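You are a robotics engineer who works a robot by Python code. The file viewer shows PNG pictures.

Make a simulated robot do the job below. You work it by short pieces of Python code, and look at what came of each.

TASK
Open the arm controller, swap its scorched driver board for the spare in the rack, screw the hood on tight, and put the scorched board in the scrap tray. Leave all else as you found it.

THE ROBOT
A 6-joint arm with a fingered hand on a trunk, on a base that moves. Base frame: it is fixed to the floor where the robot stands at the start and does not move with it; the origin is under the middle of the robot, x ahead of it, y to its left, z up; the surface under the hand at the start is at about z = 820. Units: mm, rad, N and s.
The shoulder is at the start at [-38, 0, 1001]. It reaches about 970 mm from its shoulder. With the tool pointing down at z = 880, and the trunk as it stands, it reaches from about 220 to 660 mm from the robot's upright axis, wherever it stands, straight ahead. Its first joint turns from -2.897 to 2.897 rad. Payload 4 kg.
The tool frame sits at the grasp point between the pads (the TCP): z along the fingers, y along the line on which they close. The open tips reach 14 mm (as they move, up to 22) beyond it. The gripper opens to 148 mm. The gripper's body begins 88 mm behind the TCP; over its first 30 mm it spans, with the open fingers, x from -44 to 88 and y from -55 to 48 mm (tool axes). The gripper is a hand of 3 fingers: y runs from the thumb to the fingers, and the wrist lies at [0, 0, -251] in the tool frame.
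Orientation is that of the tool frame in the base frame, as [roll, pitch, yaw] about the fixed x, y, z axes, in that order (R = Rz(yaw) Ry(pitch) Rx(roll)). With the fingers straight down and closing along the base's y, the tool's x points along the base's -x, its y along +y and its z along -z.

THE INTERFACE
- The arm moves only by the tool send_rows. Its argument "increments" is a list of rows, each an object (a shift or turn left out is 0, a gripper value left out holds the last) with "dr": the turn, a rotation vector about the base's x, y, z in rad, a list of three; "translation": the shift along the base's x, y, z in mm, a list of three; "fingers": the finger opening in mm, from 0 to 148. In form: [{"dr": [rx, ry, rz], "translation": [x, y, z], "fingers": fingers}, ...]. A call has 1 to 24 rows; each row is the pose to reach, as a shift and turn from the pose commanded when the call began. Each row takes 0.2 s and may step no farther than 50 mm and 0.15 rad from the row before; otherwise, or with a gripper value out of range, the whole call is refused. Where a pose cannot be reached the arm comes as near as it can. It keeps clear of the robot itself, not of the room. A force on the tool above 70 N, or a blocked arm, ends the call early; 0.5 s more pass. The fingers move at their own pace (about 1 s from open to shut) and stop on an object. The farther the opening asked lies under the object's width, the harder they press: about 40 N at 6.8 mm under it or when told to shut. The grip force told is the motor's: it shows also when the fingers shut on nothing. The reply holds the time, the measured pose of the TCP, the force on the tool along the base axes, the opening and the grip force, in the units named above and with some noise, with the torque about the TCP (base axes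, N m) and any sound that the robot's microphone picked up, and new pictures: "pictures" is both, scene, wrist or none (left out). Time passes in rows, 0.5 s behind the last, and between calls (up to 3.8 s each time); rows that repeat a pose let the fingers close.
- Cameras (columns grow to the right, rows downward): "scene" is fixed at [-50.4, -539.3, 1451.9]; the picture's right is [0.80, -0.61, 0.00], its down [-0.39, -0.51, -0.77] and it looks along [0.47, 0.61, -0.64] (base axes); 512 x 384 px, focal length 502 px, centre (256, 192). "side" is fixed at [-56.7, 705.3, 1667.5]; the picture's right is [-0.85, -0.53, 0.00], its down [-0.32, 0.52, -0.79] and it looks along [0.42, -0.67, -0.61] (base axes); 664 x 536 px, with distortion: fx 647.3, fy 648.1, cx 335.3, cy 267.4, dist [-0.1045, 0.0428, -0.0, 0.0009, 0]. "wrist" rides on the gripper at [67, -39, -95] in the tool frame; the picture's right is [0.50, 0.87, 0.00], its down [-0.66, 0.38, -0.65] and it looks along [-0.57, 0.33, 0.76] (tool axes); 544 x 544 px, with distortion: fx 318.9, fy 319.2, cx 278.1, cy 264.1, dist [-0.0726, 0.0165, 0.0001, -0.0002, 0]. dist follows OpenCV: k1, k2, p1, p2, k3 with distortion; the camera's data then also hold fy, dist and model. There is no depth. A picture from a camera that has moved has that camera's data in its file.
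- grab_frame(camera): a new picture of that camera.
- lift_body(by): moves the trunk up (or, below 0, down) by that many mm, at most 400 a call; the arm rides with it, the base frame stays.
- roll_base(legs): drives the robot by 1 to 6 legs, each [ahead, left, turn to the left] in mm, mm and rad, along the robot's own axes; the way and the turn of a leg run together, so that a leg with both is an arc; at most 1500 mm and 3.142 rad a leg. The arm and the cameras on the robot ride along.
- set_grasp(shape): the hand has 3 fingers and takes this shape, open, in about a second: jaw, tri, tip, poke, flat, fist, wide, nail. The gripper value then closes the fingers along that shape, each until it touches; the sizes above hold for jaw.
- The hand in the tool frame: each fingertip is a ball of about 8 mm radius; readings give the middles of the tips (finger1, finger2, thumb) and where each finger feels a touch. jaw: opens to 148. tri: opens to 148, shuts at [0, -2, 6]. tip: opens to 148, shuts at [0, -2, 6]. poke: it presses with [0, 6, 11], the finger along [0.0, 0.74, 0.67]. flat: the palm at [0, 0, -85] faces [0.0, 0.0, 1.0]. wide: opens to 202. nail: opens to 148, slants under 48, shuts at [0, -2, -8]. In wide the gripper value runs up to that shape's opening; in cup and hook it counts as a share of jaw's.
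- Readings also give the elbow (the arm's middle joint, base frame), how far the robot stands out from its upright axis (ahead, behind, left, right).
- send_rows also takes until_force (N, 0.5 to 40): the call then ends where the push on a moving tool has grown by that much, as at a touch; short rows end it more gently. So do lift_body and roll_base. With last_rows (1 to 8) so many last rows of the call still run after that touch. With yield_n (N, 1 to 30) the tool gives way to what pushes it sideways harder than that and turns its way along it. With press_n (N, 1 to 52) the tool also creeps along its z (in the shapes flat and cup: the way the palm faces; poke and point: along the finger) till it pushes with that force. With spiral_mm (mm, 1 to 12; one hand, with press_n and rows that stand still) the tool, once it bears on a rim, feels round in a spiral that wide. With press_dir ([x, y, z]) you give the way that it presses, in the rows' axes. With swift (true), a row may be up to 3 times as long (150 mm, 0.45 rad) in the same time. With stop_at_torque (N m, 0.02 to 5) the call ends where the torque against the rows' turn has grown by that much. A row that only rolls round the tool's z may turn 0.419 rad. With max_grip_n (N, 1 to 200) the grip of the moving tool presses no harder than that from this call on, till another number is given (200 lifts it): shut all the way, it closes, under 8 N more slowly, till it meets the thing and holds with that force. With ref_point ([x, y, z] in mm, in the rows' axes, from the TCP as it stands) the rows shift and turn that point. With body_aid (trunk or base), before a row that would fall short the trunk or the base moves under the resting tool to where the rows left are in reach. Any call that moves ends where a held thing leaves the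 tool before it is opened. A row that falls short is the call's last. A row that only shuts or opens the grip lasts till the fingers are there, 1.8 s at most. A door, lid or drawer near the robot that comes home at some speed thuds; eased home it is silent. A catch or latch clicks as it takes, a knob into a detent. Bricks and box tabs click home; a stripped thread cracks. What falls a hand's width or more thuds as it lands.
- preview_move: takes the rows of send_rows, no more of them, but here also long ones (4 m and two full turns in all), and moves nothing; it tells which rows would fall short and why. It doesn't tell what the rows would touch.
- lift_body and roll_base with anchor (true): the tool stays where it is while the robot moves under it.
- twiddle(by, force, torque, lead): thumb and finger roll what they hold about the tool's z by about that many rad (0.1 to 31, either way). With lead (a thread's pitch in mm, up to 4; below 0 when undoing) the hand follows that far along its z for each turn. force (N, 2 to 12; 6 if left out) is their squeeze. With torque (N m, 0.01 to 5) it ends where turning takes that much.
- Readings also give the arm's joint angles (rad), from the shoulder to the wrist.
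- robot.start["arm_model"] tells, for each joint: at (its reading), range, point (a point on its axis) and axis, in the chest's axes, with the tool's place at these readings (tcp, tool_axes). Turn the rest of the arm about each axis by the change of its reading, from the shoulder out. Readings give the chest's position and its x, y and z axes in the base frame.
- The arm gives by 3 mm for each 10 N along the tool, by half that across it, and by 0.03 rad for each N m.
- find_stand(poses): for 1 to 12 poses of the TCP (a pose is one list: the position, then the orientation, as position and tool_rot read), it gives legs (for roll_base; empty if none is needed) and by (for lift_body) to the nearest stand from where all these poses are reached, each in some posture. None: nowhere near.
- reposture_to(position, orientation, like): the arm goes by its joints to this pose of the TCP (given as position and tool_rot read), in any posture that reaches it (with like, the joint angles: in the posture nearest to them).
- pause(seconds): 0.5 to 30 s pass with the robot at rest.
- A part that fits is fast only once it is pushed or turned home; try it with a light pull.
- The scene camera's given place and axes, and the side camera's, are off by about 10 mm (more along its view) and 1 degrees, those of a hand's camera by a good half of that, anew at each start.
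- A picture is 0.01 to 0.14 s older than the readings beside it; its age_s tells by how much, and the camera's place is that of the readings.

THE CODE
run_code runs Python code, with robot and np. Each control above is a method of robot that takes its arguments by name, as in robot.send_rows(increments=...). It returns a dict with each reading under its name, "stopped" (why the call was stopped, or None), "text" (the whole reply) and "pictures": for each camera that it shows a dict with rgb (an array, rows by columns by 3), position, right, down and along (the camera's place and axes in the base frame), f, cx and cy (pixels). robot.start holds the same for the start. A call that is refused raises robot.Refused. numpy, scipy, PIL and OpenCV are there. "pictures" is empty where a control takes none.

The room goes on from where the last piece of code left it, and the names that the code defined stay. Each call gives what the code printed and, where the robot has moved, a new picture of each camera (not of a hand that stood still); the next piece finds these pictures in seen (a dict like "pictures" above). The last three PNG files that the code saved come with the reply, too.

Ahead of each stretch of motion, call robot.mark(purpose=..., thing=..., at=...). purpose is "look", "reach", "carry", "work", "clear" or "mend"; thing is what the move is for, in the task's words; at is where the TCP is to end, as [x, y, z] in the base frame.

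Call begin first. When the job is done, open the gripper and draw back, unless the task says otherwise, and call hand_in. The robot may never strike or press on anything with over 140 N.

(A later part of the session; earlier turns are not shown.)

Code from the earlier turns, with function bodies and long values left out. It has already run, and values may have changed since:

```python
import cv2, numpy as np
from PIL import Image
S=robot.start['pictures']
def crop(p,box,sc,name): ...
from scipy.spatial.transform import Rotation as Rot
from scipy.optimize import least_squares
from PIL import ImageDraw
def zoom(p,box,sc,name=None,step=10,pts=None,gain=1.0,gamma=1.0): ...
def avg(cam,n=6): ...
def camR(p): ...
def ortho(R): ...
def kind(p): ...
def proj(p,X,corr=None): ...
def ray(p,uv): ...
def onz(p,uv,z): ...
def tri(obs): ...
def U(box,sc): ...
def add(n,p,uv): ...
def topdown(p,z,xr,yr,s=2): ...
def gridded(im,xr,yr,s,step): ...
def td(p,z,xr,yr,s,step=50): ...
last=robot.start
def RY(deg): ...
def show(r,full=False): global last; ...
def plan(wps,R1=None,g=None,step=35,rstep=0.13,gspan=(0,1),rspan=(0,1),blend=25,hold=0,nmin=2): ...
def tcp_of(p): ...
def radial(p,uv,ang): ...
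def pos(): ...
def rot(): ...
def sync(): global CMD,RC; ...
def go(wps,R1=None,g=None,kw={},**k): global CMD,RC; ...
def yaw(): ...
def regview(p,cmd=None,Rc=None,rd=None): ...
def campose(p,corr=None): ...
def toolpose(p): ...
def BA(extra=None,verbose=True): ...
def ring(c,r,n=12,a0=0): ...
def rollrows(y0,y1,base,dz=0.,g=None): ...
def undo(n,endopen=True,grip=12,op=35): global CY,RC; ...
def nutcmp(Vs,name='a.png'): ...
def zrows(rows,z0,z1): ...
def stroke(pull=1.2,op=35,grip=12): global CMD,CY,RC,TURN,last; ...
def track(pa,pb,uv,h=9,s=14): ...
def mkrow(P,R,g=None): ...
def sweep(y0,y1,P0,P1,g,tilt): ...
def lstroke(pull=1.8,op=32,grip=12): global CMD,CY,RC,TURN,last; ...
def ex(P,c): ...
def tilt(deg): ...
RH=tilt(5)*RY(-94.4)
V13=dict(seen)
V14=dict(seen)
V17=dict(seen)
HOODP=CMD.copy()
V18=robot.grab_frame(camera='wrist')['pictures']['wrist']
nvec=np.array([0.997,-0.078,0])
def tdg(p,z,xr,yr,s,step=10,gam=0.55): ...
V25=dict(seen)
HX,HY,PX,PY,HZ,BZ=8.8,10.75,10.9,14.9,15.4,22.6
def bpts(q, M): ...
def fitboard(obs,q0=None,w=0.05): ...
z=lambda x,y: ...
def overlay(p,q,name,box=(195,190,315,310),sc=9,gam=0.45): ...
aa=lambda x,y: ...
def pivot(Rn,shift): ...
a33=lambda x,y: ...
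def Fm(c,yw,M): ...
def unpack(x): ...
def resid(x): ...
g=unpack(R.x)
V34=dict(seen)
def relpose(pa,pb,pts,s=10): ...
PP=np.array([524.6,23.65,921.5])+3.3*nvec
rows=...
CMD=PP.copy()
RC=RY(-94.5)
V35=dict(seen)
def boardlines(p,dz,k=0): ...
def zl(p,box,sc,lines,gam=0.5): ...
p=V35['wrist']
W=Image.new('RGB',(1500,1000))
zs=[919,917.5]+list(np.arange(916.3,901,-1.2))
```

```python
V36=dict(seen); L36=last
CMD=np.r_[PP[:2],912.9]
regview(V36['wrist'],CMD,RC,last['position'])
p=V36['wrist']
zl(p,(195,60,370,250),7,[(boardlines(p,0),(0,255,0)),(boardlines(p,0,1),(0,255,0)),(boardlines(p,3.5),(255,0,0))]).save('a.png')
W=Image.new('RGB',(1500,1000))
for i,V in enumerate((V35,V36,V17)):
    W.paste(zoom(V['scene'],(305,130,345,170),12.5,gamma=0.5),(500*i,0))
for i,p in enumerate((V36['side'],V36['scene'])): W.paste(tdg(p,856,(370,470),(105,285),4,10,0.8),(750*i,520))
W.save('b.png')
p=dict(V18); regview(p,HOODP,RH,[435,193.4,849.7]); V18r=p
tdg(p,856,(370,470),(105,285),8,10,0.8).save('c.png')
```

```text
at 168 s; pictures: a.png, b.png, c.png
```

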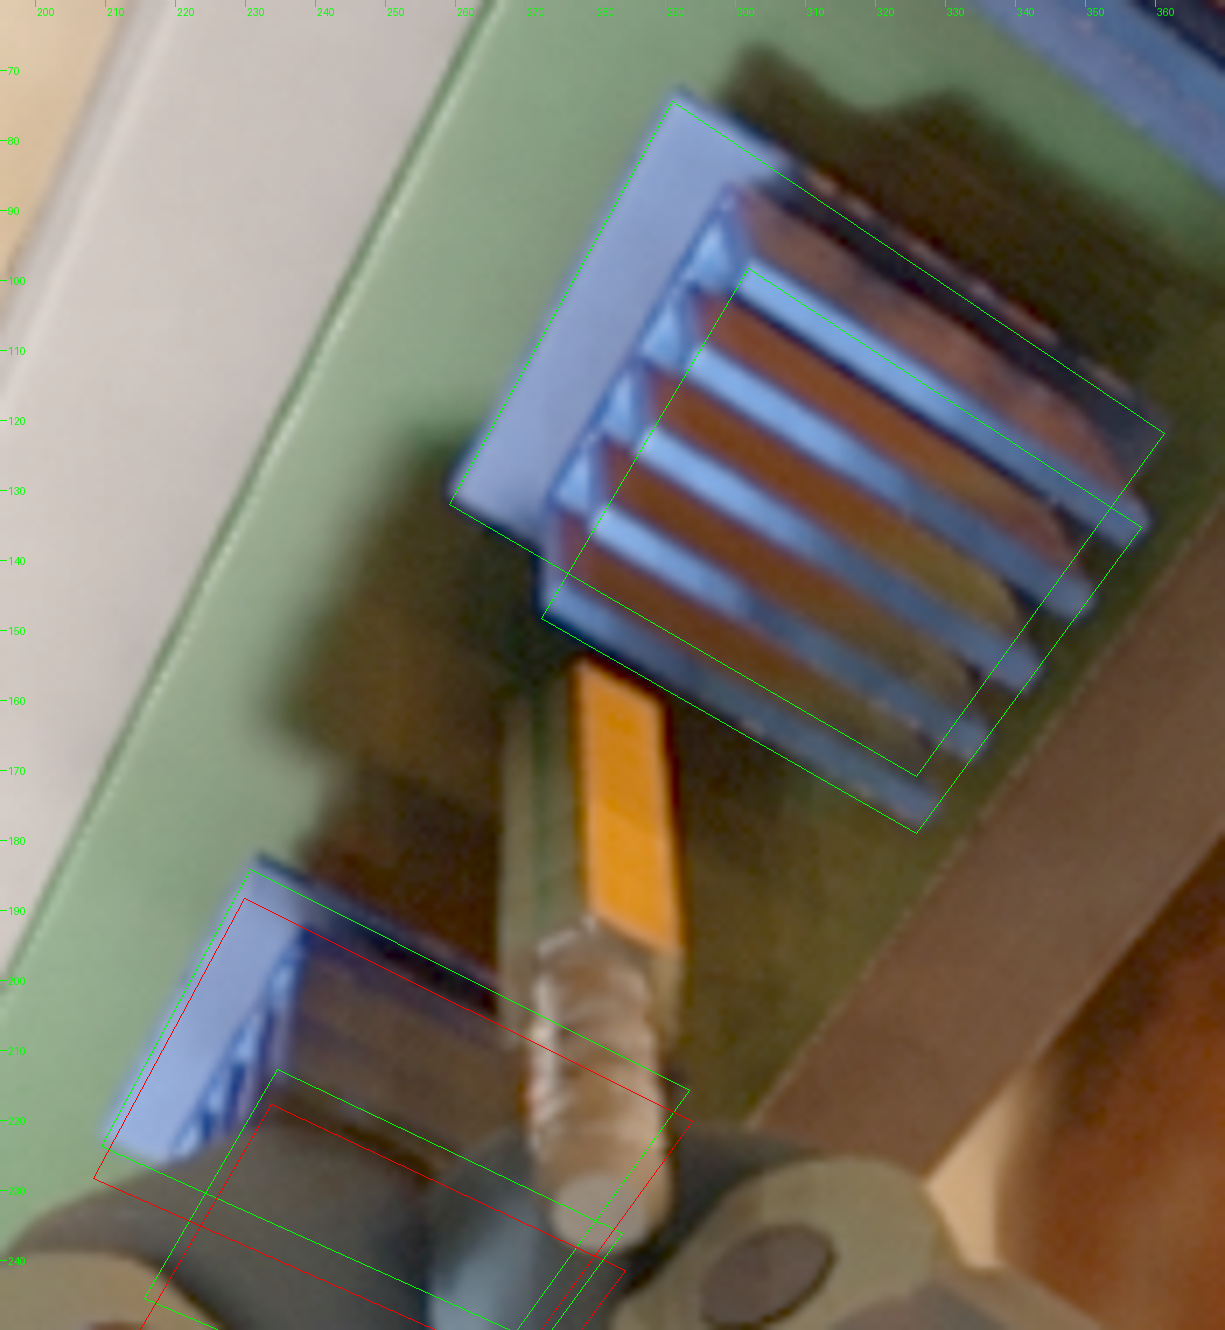

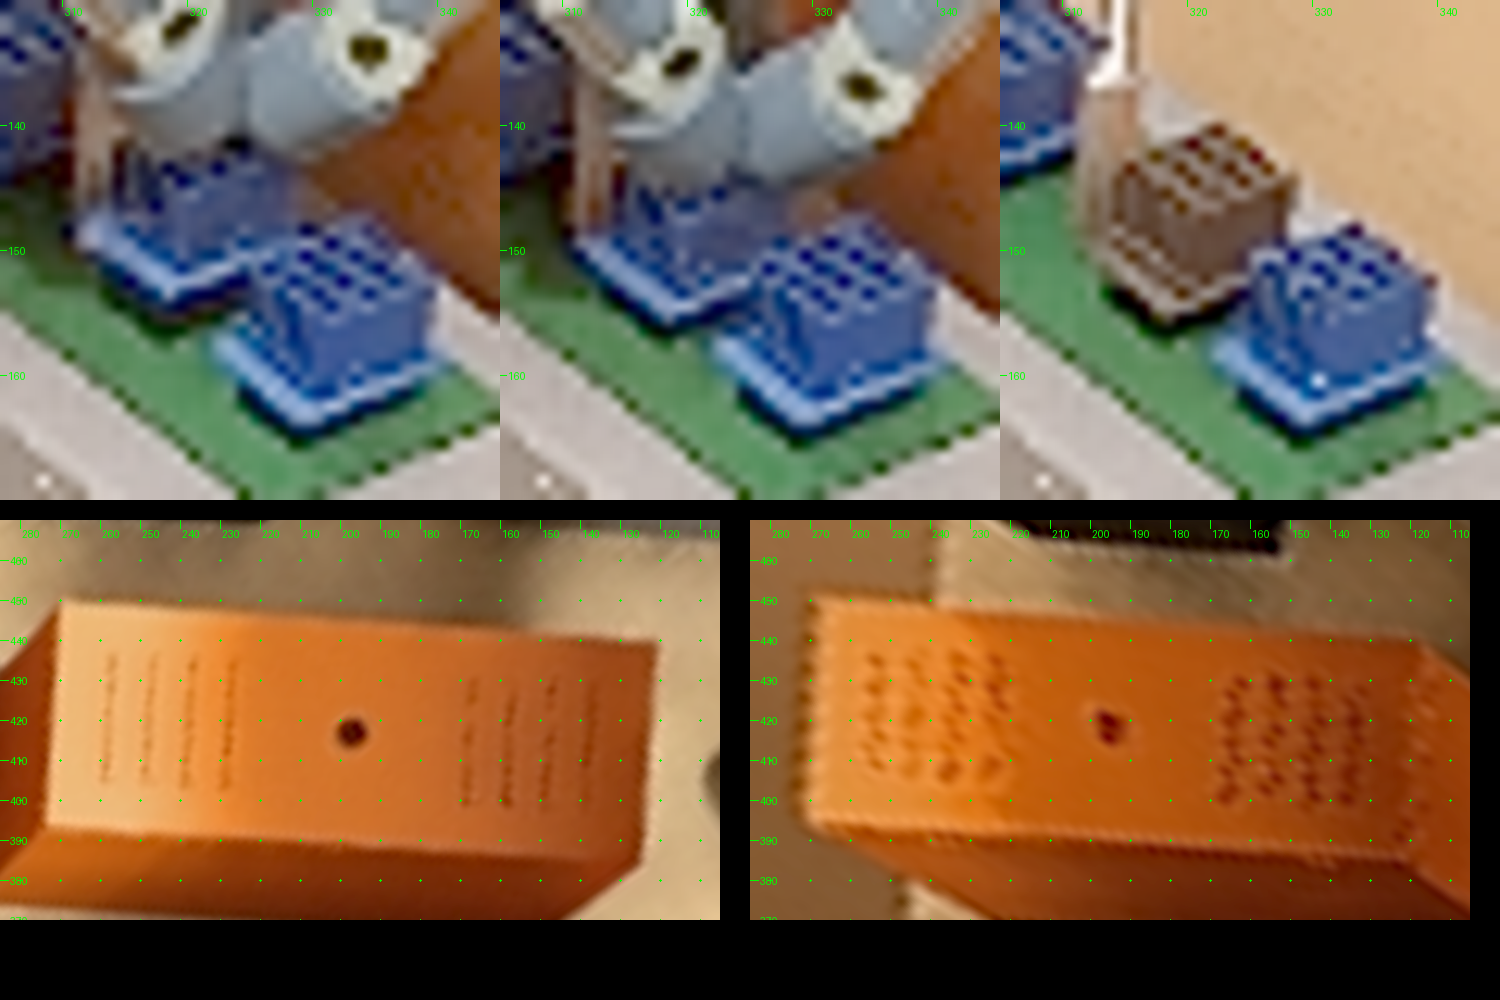

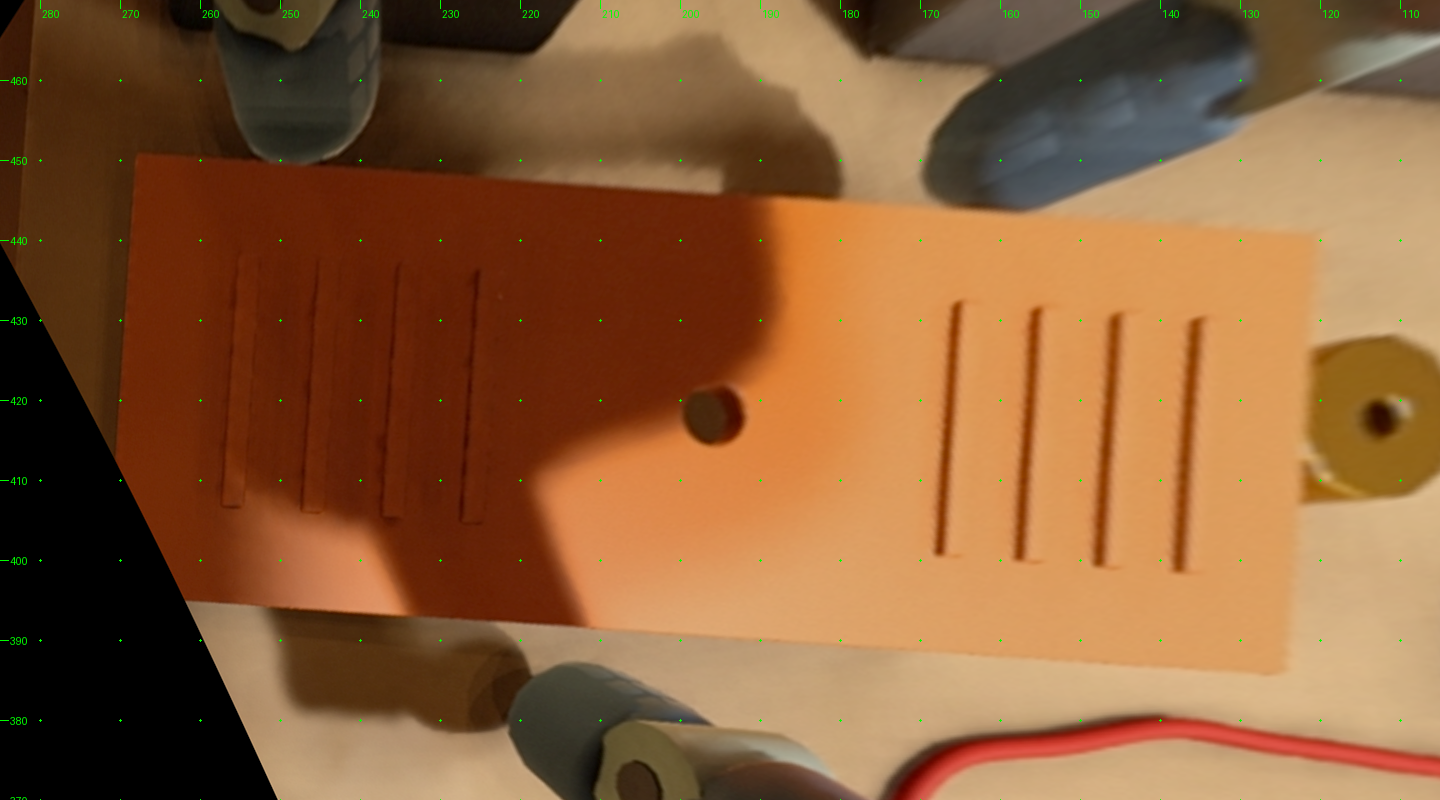

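```python
HC=np.array([418.2,195.7,850.3])+12.0*nvec
robot.mark(purpose='reach',thing="the hood",at=HC.round(1).tolist())
RH2=tilt(5)*RY(-94.1)
go([CMD+[-2,0,30],[470,110,945],np.r_[HC[:2],905],HC],RH2,104,gspan=(0.15,0.6),blend=25,step=35)
V37=robot.grab_frame(camera='wrist')['pictures']['wrist']
if abs(last['force'][2])<2 and 'touch' not in last:
    r=show(robot.send_rows(increments=[{'fingers':84},{'fingers':62},{'fingers':62}],max_grip_n=10))
```

```text
rows 10
t 170.6 pos [430.9, 193.1, 851.4] rv [  3.7  -4.  -94. ] F [-0.1, 0.9, 0.3] T [0.04, 0.0, -0.02] gap 102.9 gf 0.0 stop None
    {'fingertips': [[52.1, 29.6, 5.9], [-51.8, 29.5, 6.5], [-0.3, -60.0, 6.2]], "joints allow a turn about the tool's z of": [2.269, -3.665]}
t 172.7 pos [430.9, 193.2, 851.7] rv [  3.7  -4.  -94. ] F [-0.8, 0.4, 0.7] T [-0.01, 0.02, 0.01] gap 67.2 gf 10.6 stop None
    {'mean force': [-0.07, 0.15, 0.07], 'fingertips': [[29.2, 20.5, 3.6], [-28.1, 20.3, 5.3], [-0.5, -46.8, 6.1]], 'touch': [[29.5, 14.2, 3.2], [-28.1, 15.0, 5.8], [0.1, -40.9, 6.6]], "joints allow a turn about the tool's z of": [2.269, -3.665]}
at 173 s; pictures: scene, wrist, side
```

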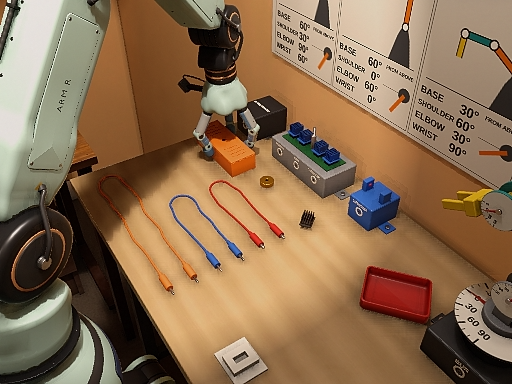

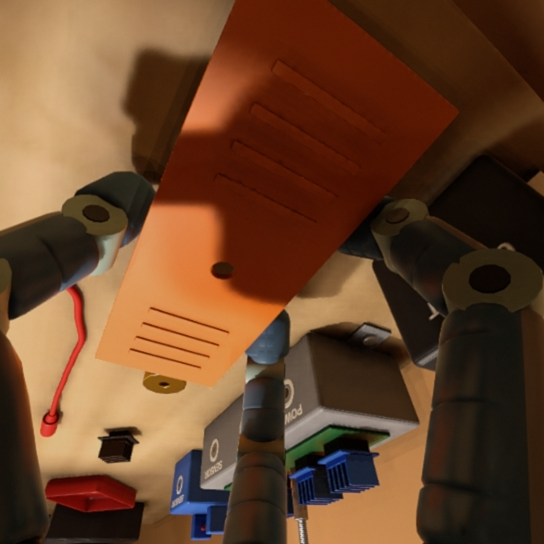

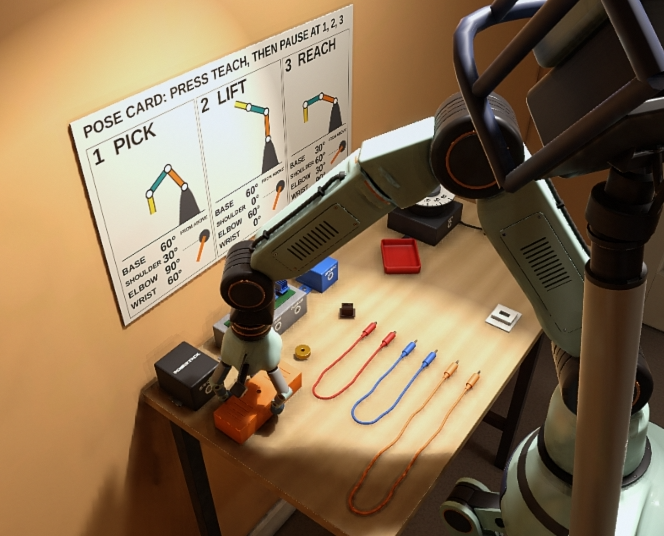

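```python
V38=dict(seen)
robot.mark(purpose='carry',thing="the hood",at=[539.5,45.3,899])
go([CMD+[0,0,85],[480,90,968],[539.5,45.3,966],[539.5,45.3,926]],tilt(5)*RY(-94.4),None,blend=22,step=32)
```

```text
rows 12
t 175.5 pos [538.6, 43.6, 925.1] rv [  3.7  -3.9 -94. ] F [-0.3, 0.2, 0.0] T [0.02, -0.02, -0.01] gap 67.0 gf 9.8 stop None
    {'fingertips': [[27.8, 18.5, 5.7], [-27.0, 20.2, 3.7], [-0.5, -46.8, 6.1]], 'touch': [[27.7, 14.0, 4.0], [-26.9, 13.1, 3.3], [0.6, -42.6, 6.4]], "joints allow a turn about the tool's z of": [2.793, -3.142]}
at 175 s; pictures: scene, wrist, side
```

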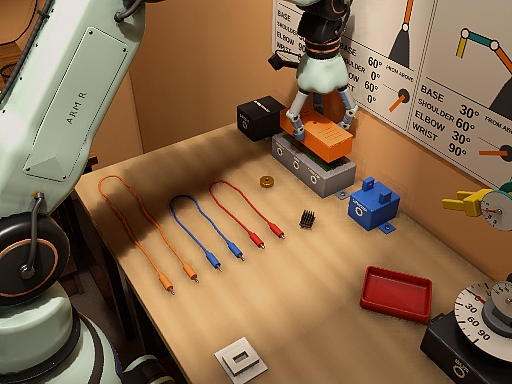

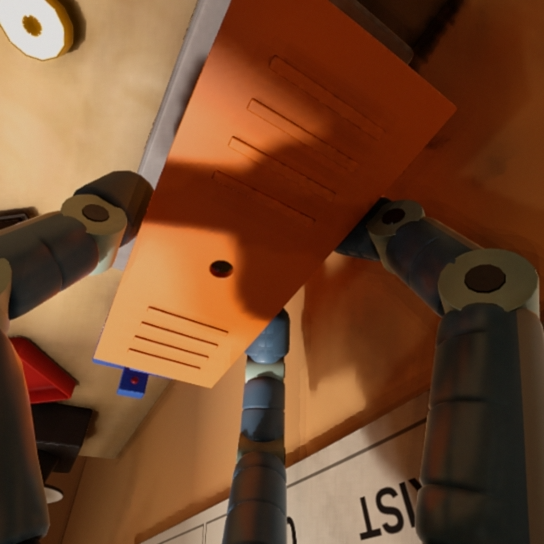

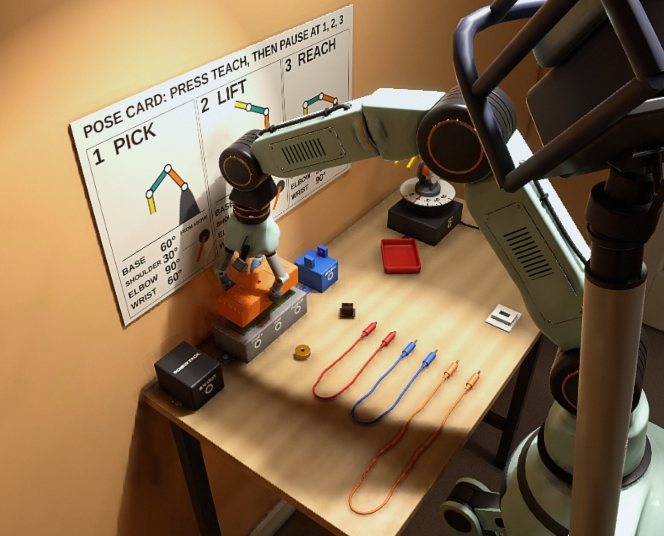

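```python
V39=dict(seen); L39=last
regview(V39['wrist'],CMD,RC,last['position'])
W=Image.new('RGB',(1500,1200))
for j,V in enumerate((V14,V39)):
    for i,bx in enumerate([(425,85,475,135),(198,248,248,298),(75,335,125,385),(190,360,240,410)]):
        W.paste(zoom(V['wrist'],bx,7.5,gamma=0.6),(375*i,375*j))
    W.paste(zoom(V['wrist'],(240,40,390,130),5,gamma=0.6),(750*j,750))
W.save('a.png')
print(toolpose(V14['wrist'])[0],toolpose(V39['wrist'])[0],np.degrees((toolpose(V39['wrist'])[1]*toolpose(V14['wrist'])[1].inv()).as_rotvec()))
```

```text
[538.15794745  45.66651405 898.24741781] [538.92439102  44.589741   925.16771199] [0.10117125 0.05914674 0.1337429 ]
at 175 s; pictures: a.png
```

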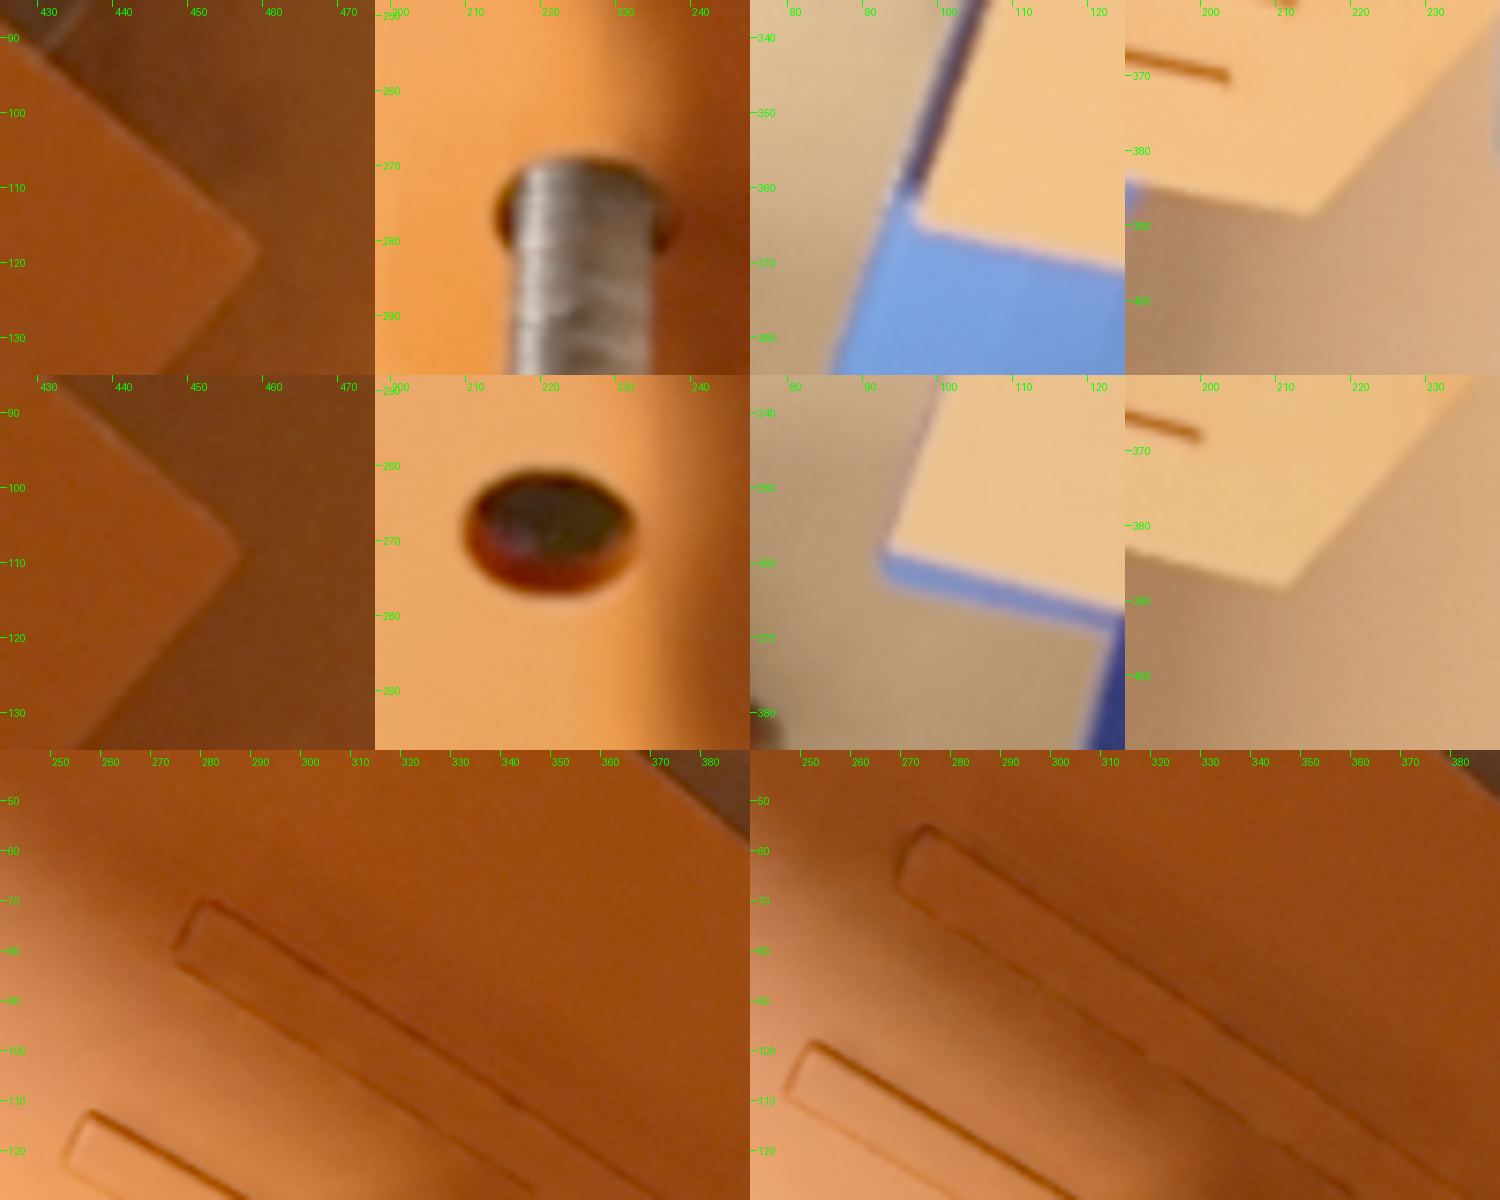

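```python
f14=[(460.2,118.3),(226,276.8),(96.4,365),(215,388.8),(281,69.5),(257.8,111.7)]
f39=[(457.4,108.5),(221.3,269.2),(93,358.4),(211.4,388.6),(275.6,54.8),(252.5,97.8)]
X14=np.array([onz(V14['wrist'],q,904.7) for q in f14]); print(X14.round(1))
c0=X14[1]
def f(x): return np.r_[((proj(V39['wrist'],c0+x[:3]+Rot.from_rotvec(x[3:]).apply(X14-c0))-np.array(f39))/0.4).ravel()]
s=least_squares(f,[0,0,27,0,0,0]); print(s.x[:3].round(2),np.degrees(s.x[3:]).round(2),(s.fun*0.4).round(1))
HD=s.x
```

```text
[[559.8 118.5 904.7]
 [526.3  45.5 904.7]
 [492.5 -27.4 904.7]
 [548.8 -31.9 904.7]
 [515.1 108.  904.7]
 [514.2  97.9 904.7]]
[-1.33  0.43 25.53] [-0.82 -2.87 -0.03] [ 0.2 -0.3  0.5 -0.1 -0.4 -0.2 -0.1  0.1 -0.3  0.4  0.1  0.1]
at 175 s; pictures: none, as the robot has not moved
```

```python
P39,R39=toolpose(V39['wrist'])
hole=c0+HD[:3]; hole_t=R39.inv().apply(hole-P39); print(hole_t)
dR=Rot.from_rotvec(np.radians([0.7,2.4,0])); Rn=dR*RC
tgt=CMD+RC.apply(hole_t)-Rn.apply(hole_t)+[1.2,-0.4,0]; print(tgt)
rows=[mkrow(tgt+[0,0,-z],Rn) for z in (2,5,7.5,9.5,11.5,13.5,16,19,21.5,23.2,24.6,26,27.4,28.8)]
r=show(robot.send_rows(increments=rows,until_force=3))
RC=Rn; CMD=np.r_[tgt[:2],r['position'][2]] if r['stopped'] else tgt+[0,0,-28.8]
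```

```text
[  0.30408555 -13.57805512  -6.20893475]
[540.47790967  44.96477634 925.40151643]
t 178.6 pos [541.6, 45.3, 902.7] rv [  2.3  -1.7 -94.4] F [-0.1, 0.0, 0.7] T [-0.03, 0.05, -0.01] gap 66.0 gf 9.8 stop stopped in row 13: the force on the tool changed by as much as was asked; the commanded pose now lies on the row's line, as far along as the tool got
    {'fingertips': [[27.1, 20.2, 4.9], [-26.6, 20.3, 4.5], [-0.5, -46.8, 6.1]], 'touch': [[26.8, 14.9, 4.1], [-26.7, 14.4, 4.1], [0.2, -40.5, 5.6]], "joints allow a turn about the tool's z of": [2.793, -3.142], 'stopped in row 13': "the force on the tool changed by as much as was asked; the commanded pose now lies on the row's line, as far along as the tool got"}
at 179 s; pictures: scene, wrist, side
```

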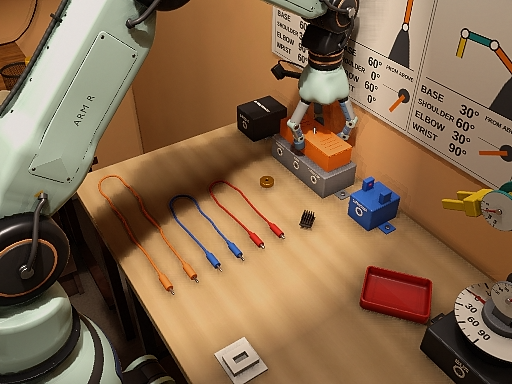

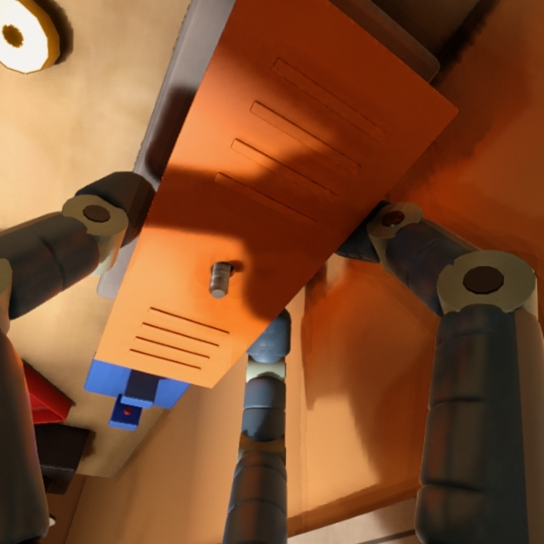

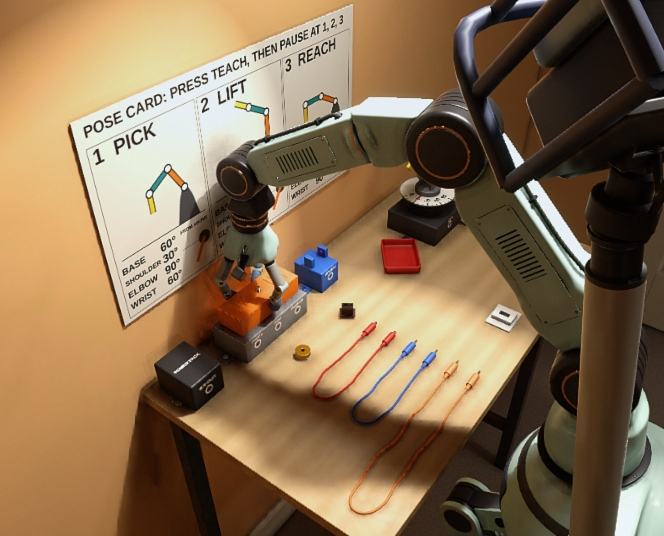

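```python
V40=dict(seen); L40=last
regview(V40['wrist'],CMD,RC,last['position'])
f40=[np.array(q)+track(V39['wrist'],V40['wrist'],q,h=8,s=8)[0] for q in f39]; print(np.round(f40,1))
W=Image.new('RGB',(1500,1100))
for j,V in enumerate((V14,V40)):
    W.paste(zoom(V['wrist'],(190,250,265,325),6,gamma=0.6),(450*j,0))
W.paste(zoom(S['scene'],(268,110,358,185),8,gamma=0.7),(0,470)); W.paste(zoom(V40['scene'],(268,110,358,185),8,gamma=0.7),(750,470))
W.save('a.png')
W=Image.new('RGB',(1500,750))
W.paste(zoom(V14['side'],(205,255,315,365),6.8,gamma=0.7),(0,0)); W.paste(zoom(V40['side'],(205,255,315,365),6.8,gamma=0.7),(750,0)); W.save('b.png')
def f(x): return np.r_[((proj(V40['wrist'],c0+x[:3]+Rot.from_rotvec(x[3:]).apply(X14-c0))-np.array(f40))/0.4)[[0,2,3,4,5]].ravel()]
s=least_squares(f,[0,0,3,0,0,0],loss='soft_l1'); print(s.x[:3].round(2),np.degrees(s.x[3:]).round(2),(s.fun*0.4).round(1))
st=Fm((g['cx'],g['cy']),g['yw'],(0,g['sy'],g['sz'])); print(st,proj(V40['wrist'],st),proj(V14['wrist'],st))
```

```text
[[459.2 111.2]
 [229.3 268. ]
 [ 94.2 359.2]
 [211.9 388.6]
 [279.4  57.6]
 [255.5 100. ]]
[1.78 0.93 3.43] [-0.12 -0.23 -0.42] [ 0.1 -0.5 -0.7 -0.3  0.2  0.1 -0.4  0.3  0.5  0.1]
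[526.20787774  46.37887498 920.20288953] [215.09160942 295.02713626] [225.15360884 311.65321608]
at 179 s; pictures: a.png, b.png
```

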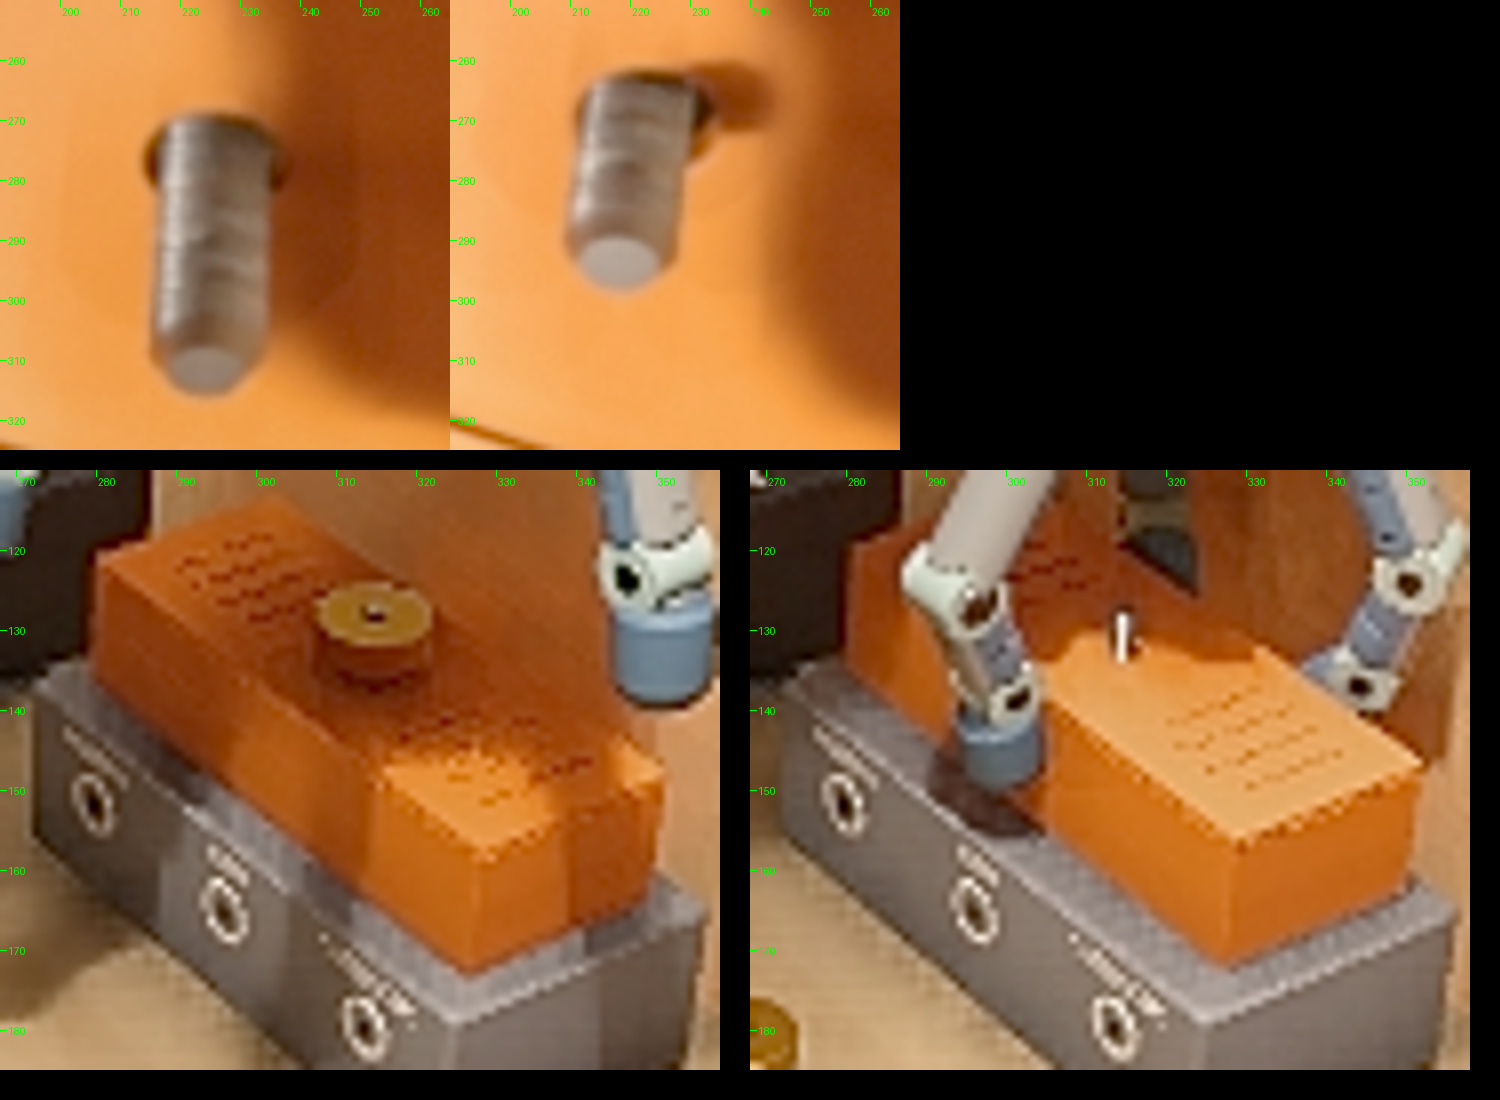

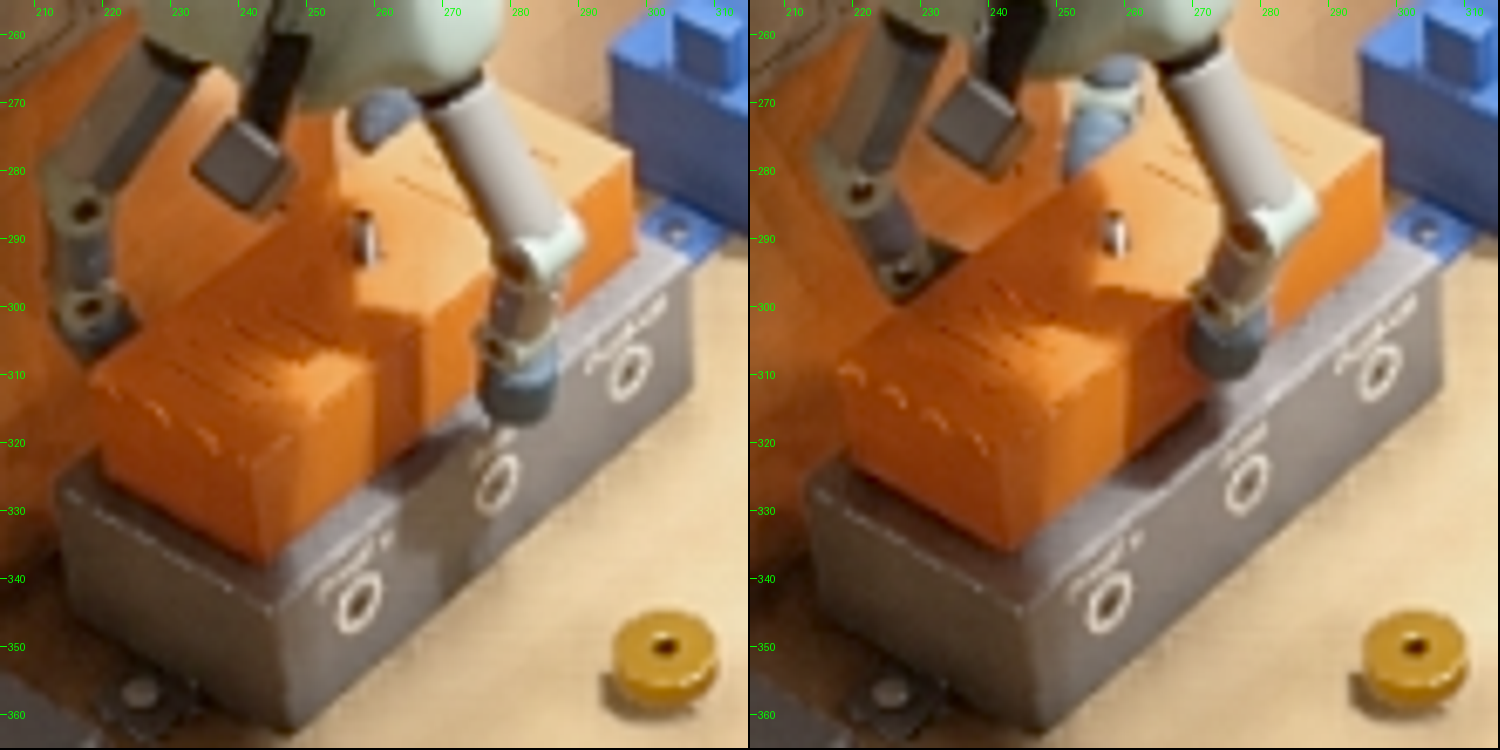

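```python
Rn=Rot.from_rotvec(np.radians([0.1,0.2,0.4]))*RC
tgt=CMD+RC.apply(hole_t)-Rn.apply(hole_t)+[-0.8,-0.25,0]
rows=[mkrow(tgt+[0,0,z],Rn) for z in (0.3,0,-1,-2,-3,-4,-5,-6,-7)]
r=show(robot.send_rows(increments=rows,until_force=3))
RC=Rn; CMD=np.r_[tgt[:2],r['position'][2]] if r['stopped'] else tgt+[0,0,-7]
p=robot.grab_frame(camera='wrist')['pictures']['wrist']; ps=robot.grab_frame(camera='side')['pictures']['side']
W=Image.new('RGB',(1500,1200))
for j,q in enumerate((V14['wrist'],V40['wrist'],p)): W.paste(zoom(q,(190,250,265,325),6,gamma=0.6),(450*j,0))
W.paste(zoom(V14['side'],(205,255,315,365),6.8,gamma=0.7),(0,450)); W.paste(zoom(ps,(205,255,315,365),6.8,gamma=0.7),(750,450)); W.save('a.png')
```

```text
t 180.8 pos [540.1, 44.2, 899.2] rv [  2.3  -1.7 -93.9] F [0.1, -0.4, 1.0] T [0.02, 0.06, -0.03] gap 66.2 gf 9.5 stop stopped in row 9: the force on the tool changed by as much as was asked; the commanded pose now lies on the row's line, as far along as the tool got
    {'fingertips': [[27.1, 20.2, 4.9], [-26.6, 20.3, 4.5], [-0.5, -46.8, 6.1]], 'touch': [[27.0, 14.6, 4.0], [-26.9, 15.4, 3.6], [0.7, -40.6, 6.3]], "joints allow a turn about the tool's z of": [2.793, -3.142], 'stopped in row 9': "the force on the tool changed by as much as was asked; the commanded pose now lies on the row's line, as far along as the tool got"}
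at 181 s; pictures: scene, wrist, side, a.png
```

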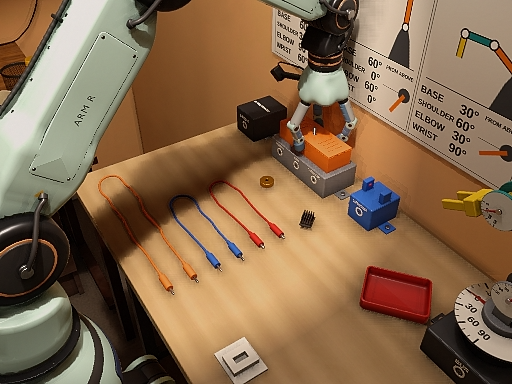

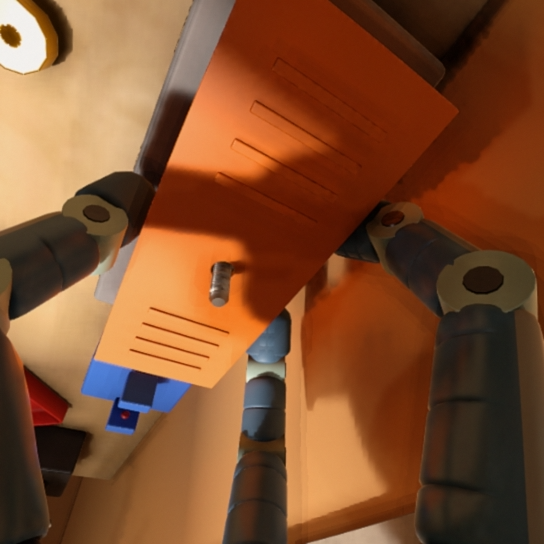

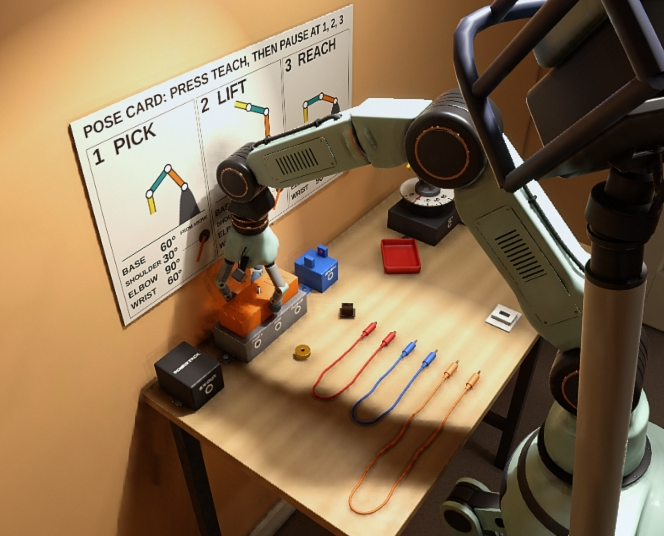

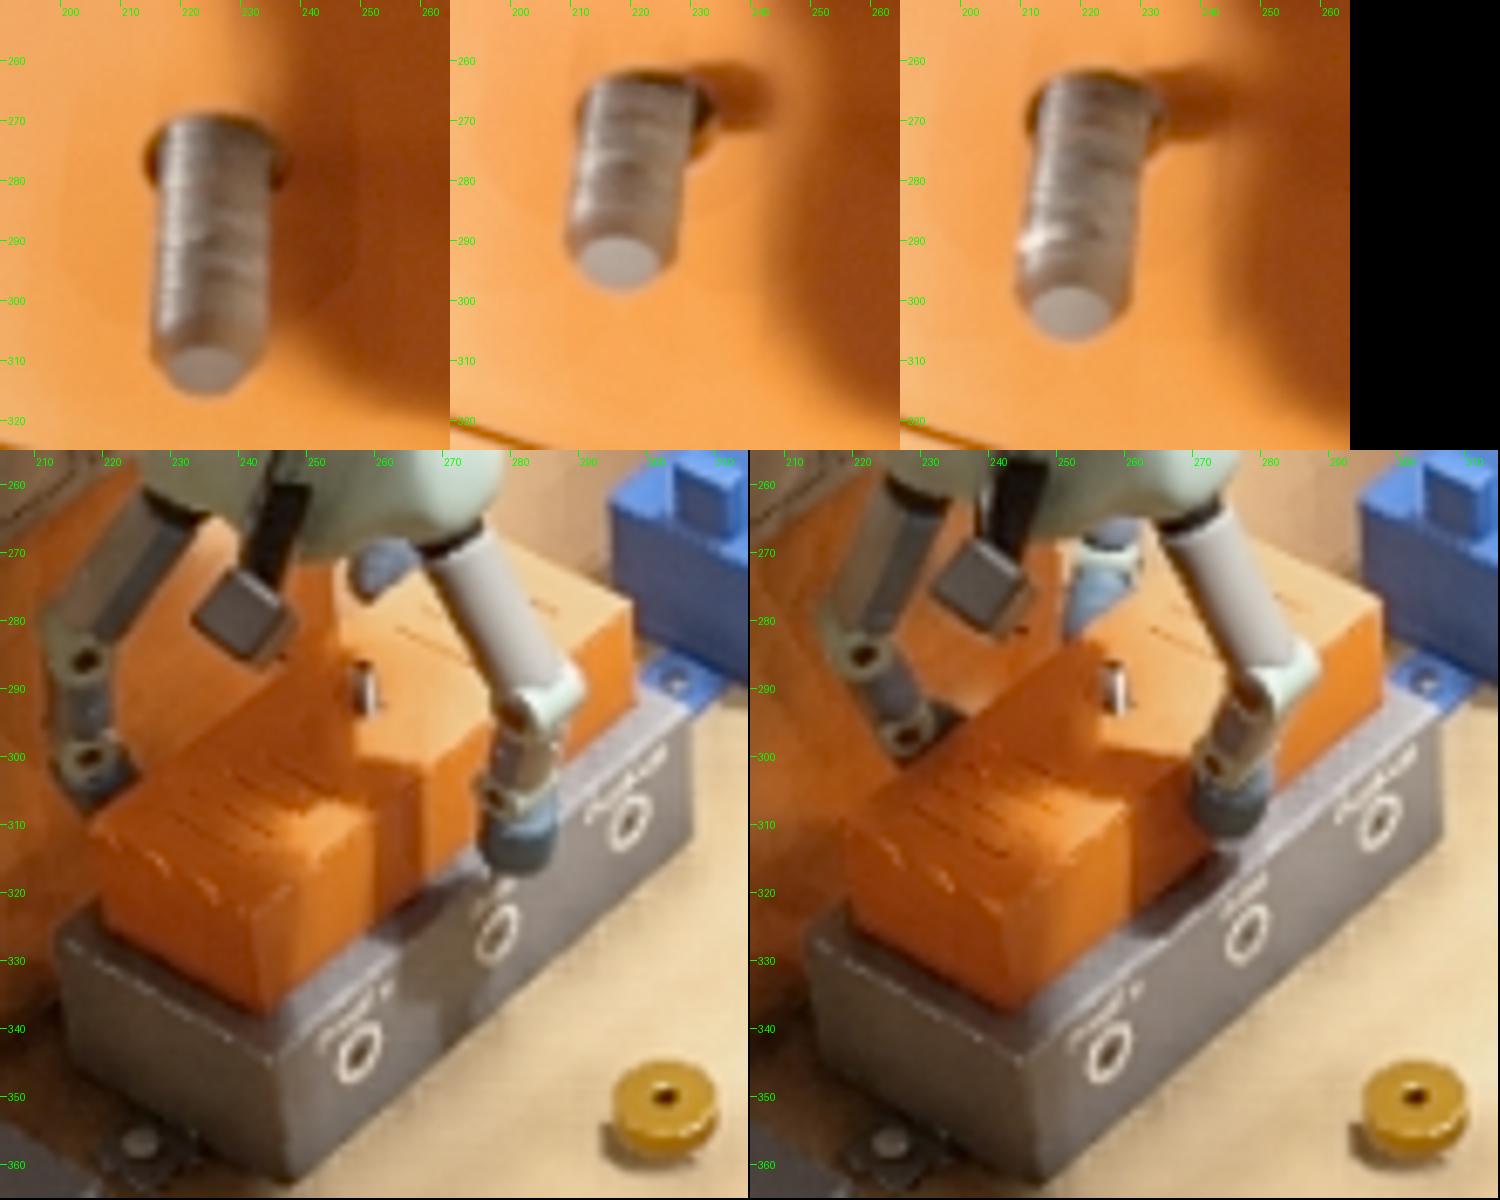

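```python
V41=dict(seen)
X=tri([(V13r,np.array([259.2,266.8])) for V13r in [V13['wrist']]]+[(V25['wrist'],np.array([300.5,346.5])),(V39['wrist'],np.array([32.5,25.5])),(V41['side'],np.array([302.8,350.0]))]); print(X)
print([onz(p,uv,831.8).round(1) for p,uv in [(V13['wrist'],(259.2,266.8)),(V25['wrist'],(300.5,346.5)),(V39['wrist'],(32.5,25.5)),(V41['side'],(302.8,350.0))]])
robot.mark(purpose='clear',thing="the hood",at=[535,45,935])
rows=[{'fingers':80},mkrow(CMD+[-2,0.15,0],RC,97)]
r=show(robot.send_rows(increments=rows)); CMD=CMD+[-2,0.15,0]
PN=np.array([423.0,60.3,835.2])
robot.mark(purpose='reach',thing="the hood's thumb nut",at=PN.tolist())
rows=plan([CMD+[0,0,44],[470,54,945],np.r_[PN[:2],905],PN],RY(25.5),41,rspan=(0.22,0.93),gspan=(0.2,0.45),blend=25,step=30,rstep=0.149)
print(len(rows))
for q in rows: print(np.round(CMD+q['translation']),np.degrees(q['dr']).round(0),round(q['fingers']))
```

```text
[424.125077    62.47473602 830.39450307]
[array([422.9,  60.1, 831.8]), array([424.9,  63. , 831.8]), array([424.7,  63.6, 831.8]), array([423.5,  63.3, 831.8])]
t 182.2 pos [537.7, 44.4, 898.3] rv [  2.4  -1.7 -93.9] F [0.8, 0.6, 0.1] T [0.0, 0.0, 0.03] gap 95.5 gf 0.0 stop None
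    {'fingertips': [[48.0, 27.9, 6.6], [-47.7, 28.2, 6.3], [0.3, -57.7, 6.1]], "joints allow a turn about the tool's z of": [2.793, -3.142]}
22
[538.  45. 902.] [-0.  0.  0.] 96
[538.  45. 911.] [-0.  0.  0.] 96
[538.  45. 922.] [-0.  0.  0.] 96
[535.  45. 933.] [-0.  0.  0.] 96
[527.  46. 941.] [-0.  0.  0.] 90
[516.  48. 944.] [-0.  0.  5.] 80
[505.  49. 944.] [-0.  0. 13.] 70
[493.  51. 944.] [-1.  0. 22.] 60
[482.  52. 943.] [-1.  0. 30.] 50
[471.  54. 941.] [-1.  0. 39.] 41
[460.  55. 936.] [-1.  0. 47.] 41
[451.  57. 929.] [-1.  0. 56.] 41
[442.  58. 922.] [-1.  1. 64.] 41
[434.  59. 913.] [-2.  1. 72.] 41
[428.  60. 904.] [-2.  1. 81.] 41
[424.  60. 893.] [-2.  1. 89.] 41
[423.  60. 881.] [-2.  1. 98.] 41
[423.  60. 870.] [ -2.   1. 106.] 41
[423.  60. 858.] [ -3.   1. 114.] 41
[423.  60. 847.] [ -3.   1. 120.] 41
[423.  60. 838.] [ -3.   1. 120.] 41
[423.  60. 835.] [ -3.   1. 120.] 41
at 182 s; pictures: scene, wrist, side
```

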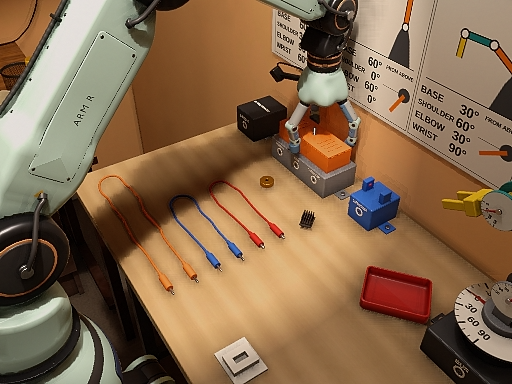

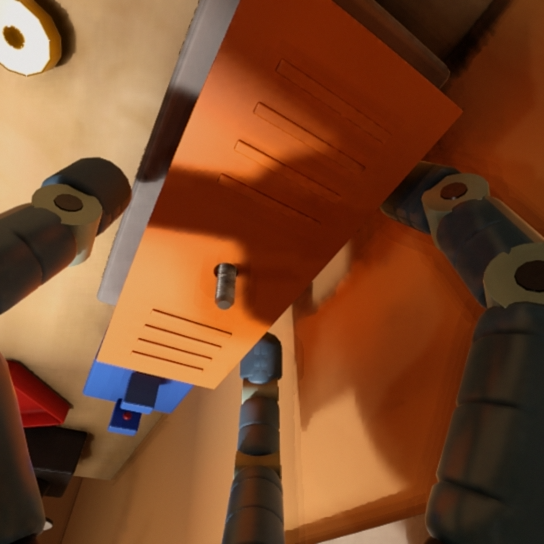

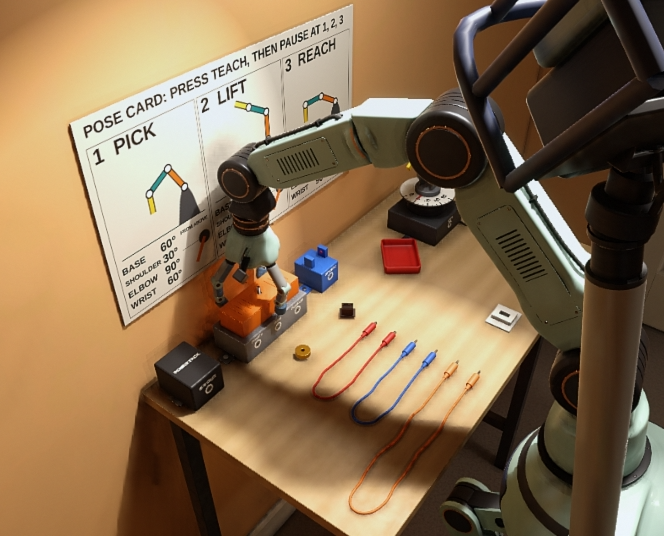

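```python
PN=np.array([424.2,62.4,834.8])
robot.mark(purpose='reach',thing="the hood's thumb nut",at=PN.tolist())
go([CMD+[0,0,44],[470,55,945],np.r_[PN[:2],905],PN],RY(25.5),41,rspan=(0.22,0.93),gspan=(0.2,0.45),blend=25,step=30,rstep=0.149)
```

```text
rows 22
t 186.9 pos [425.9, 61.8, 835.5] rv [ 0.1 -0.1 25.5] F [0.0, 0.8, -0.2] T [-0.01, 0.04, 0.01] gap 40.7 gf 0.2 stop None
    {'fingertips': [[24.7, 14.1, 6.7], [-24.8, 13.6, 5.6], [0.1, -28.7, 6.0]], "joints allow a turn about the tool's z of": [4.887, -1.047]}
at 187 s; pictures: scene, wrist, side
```

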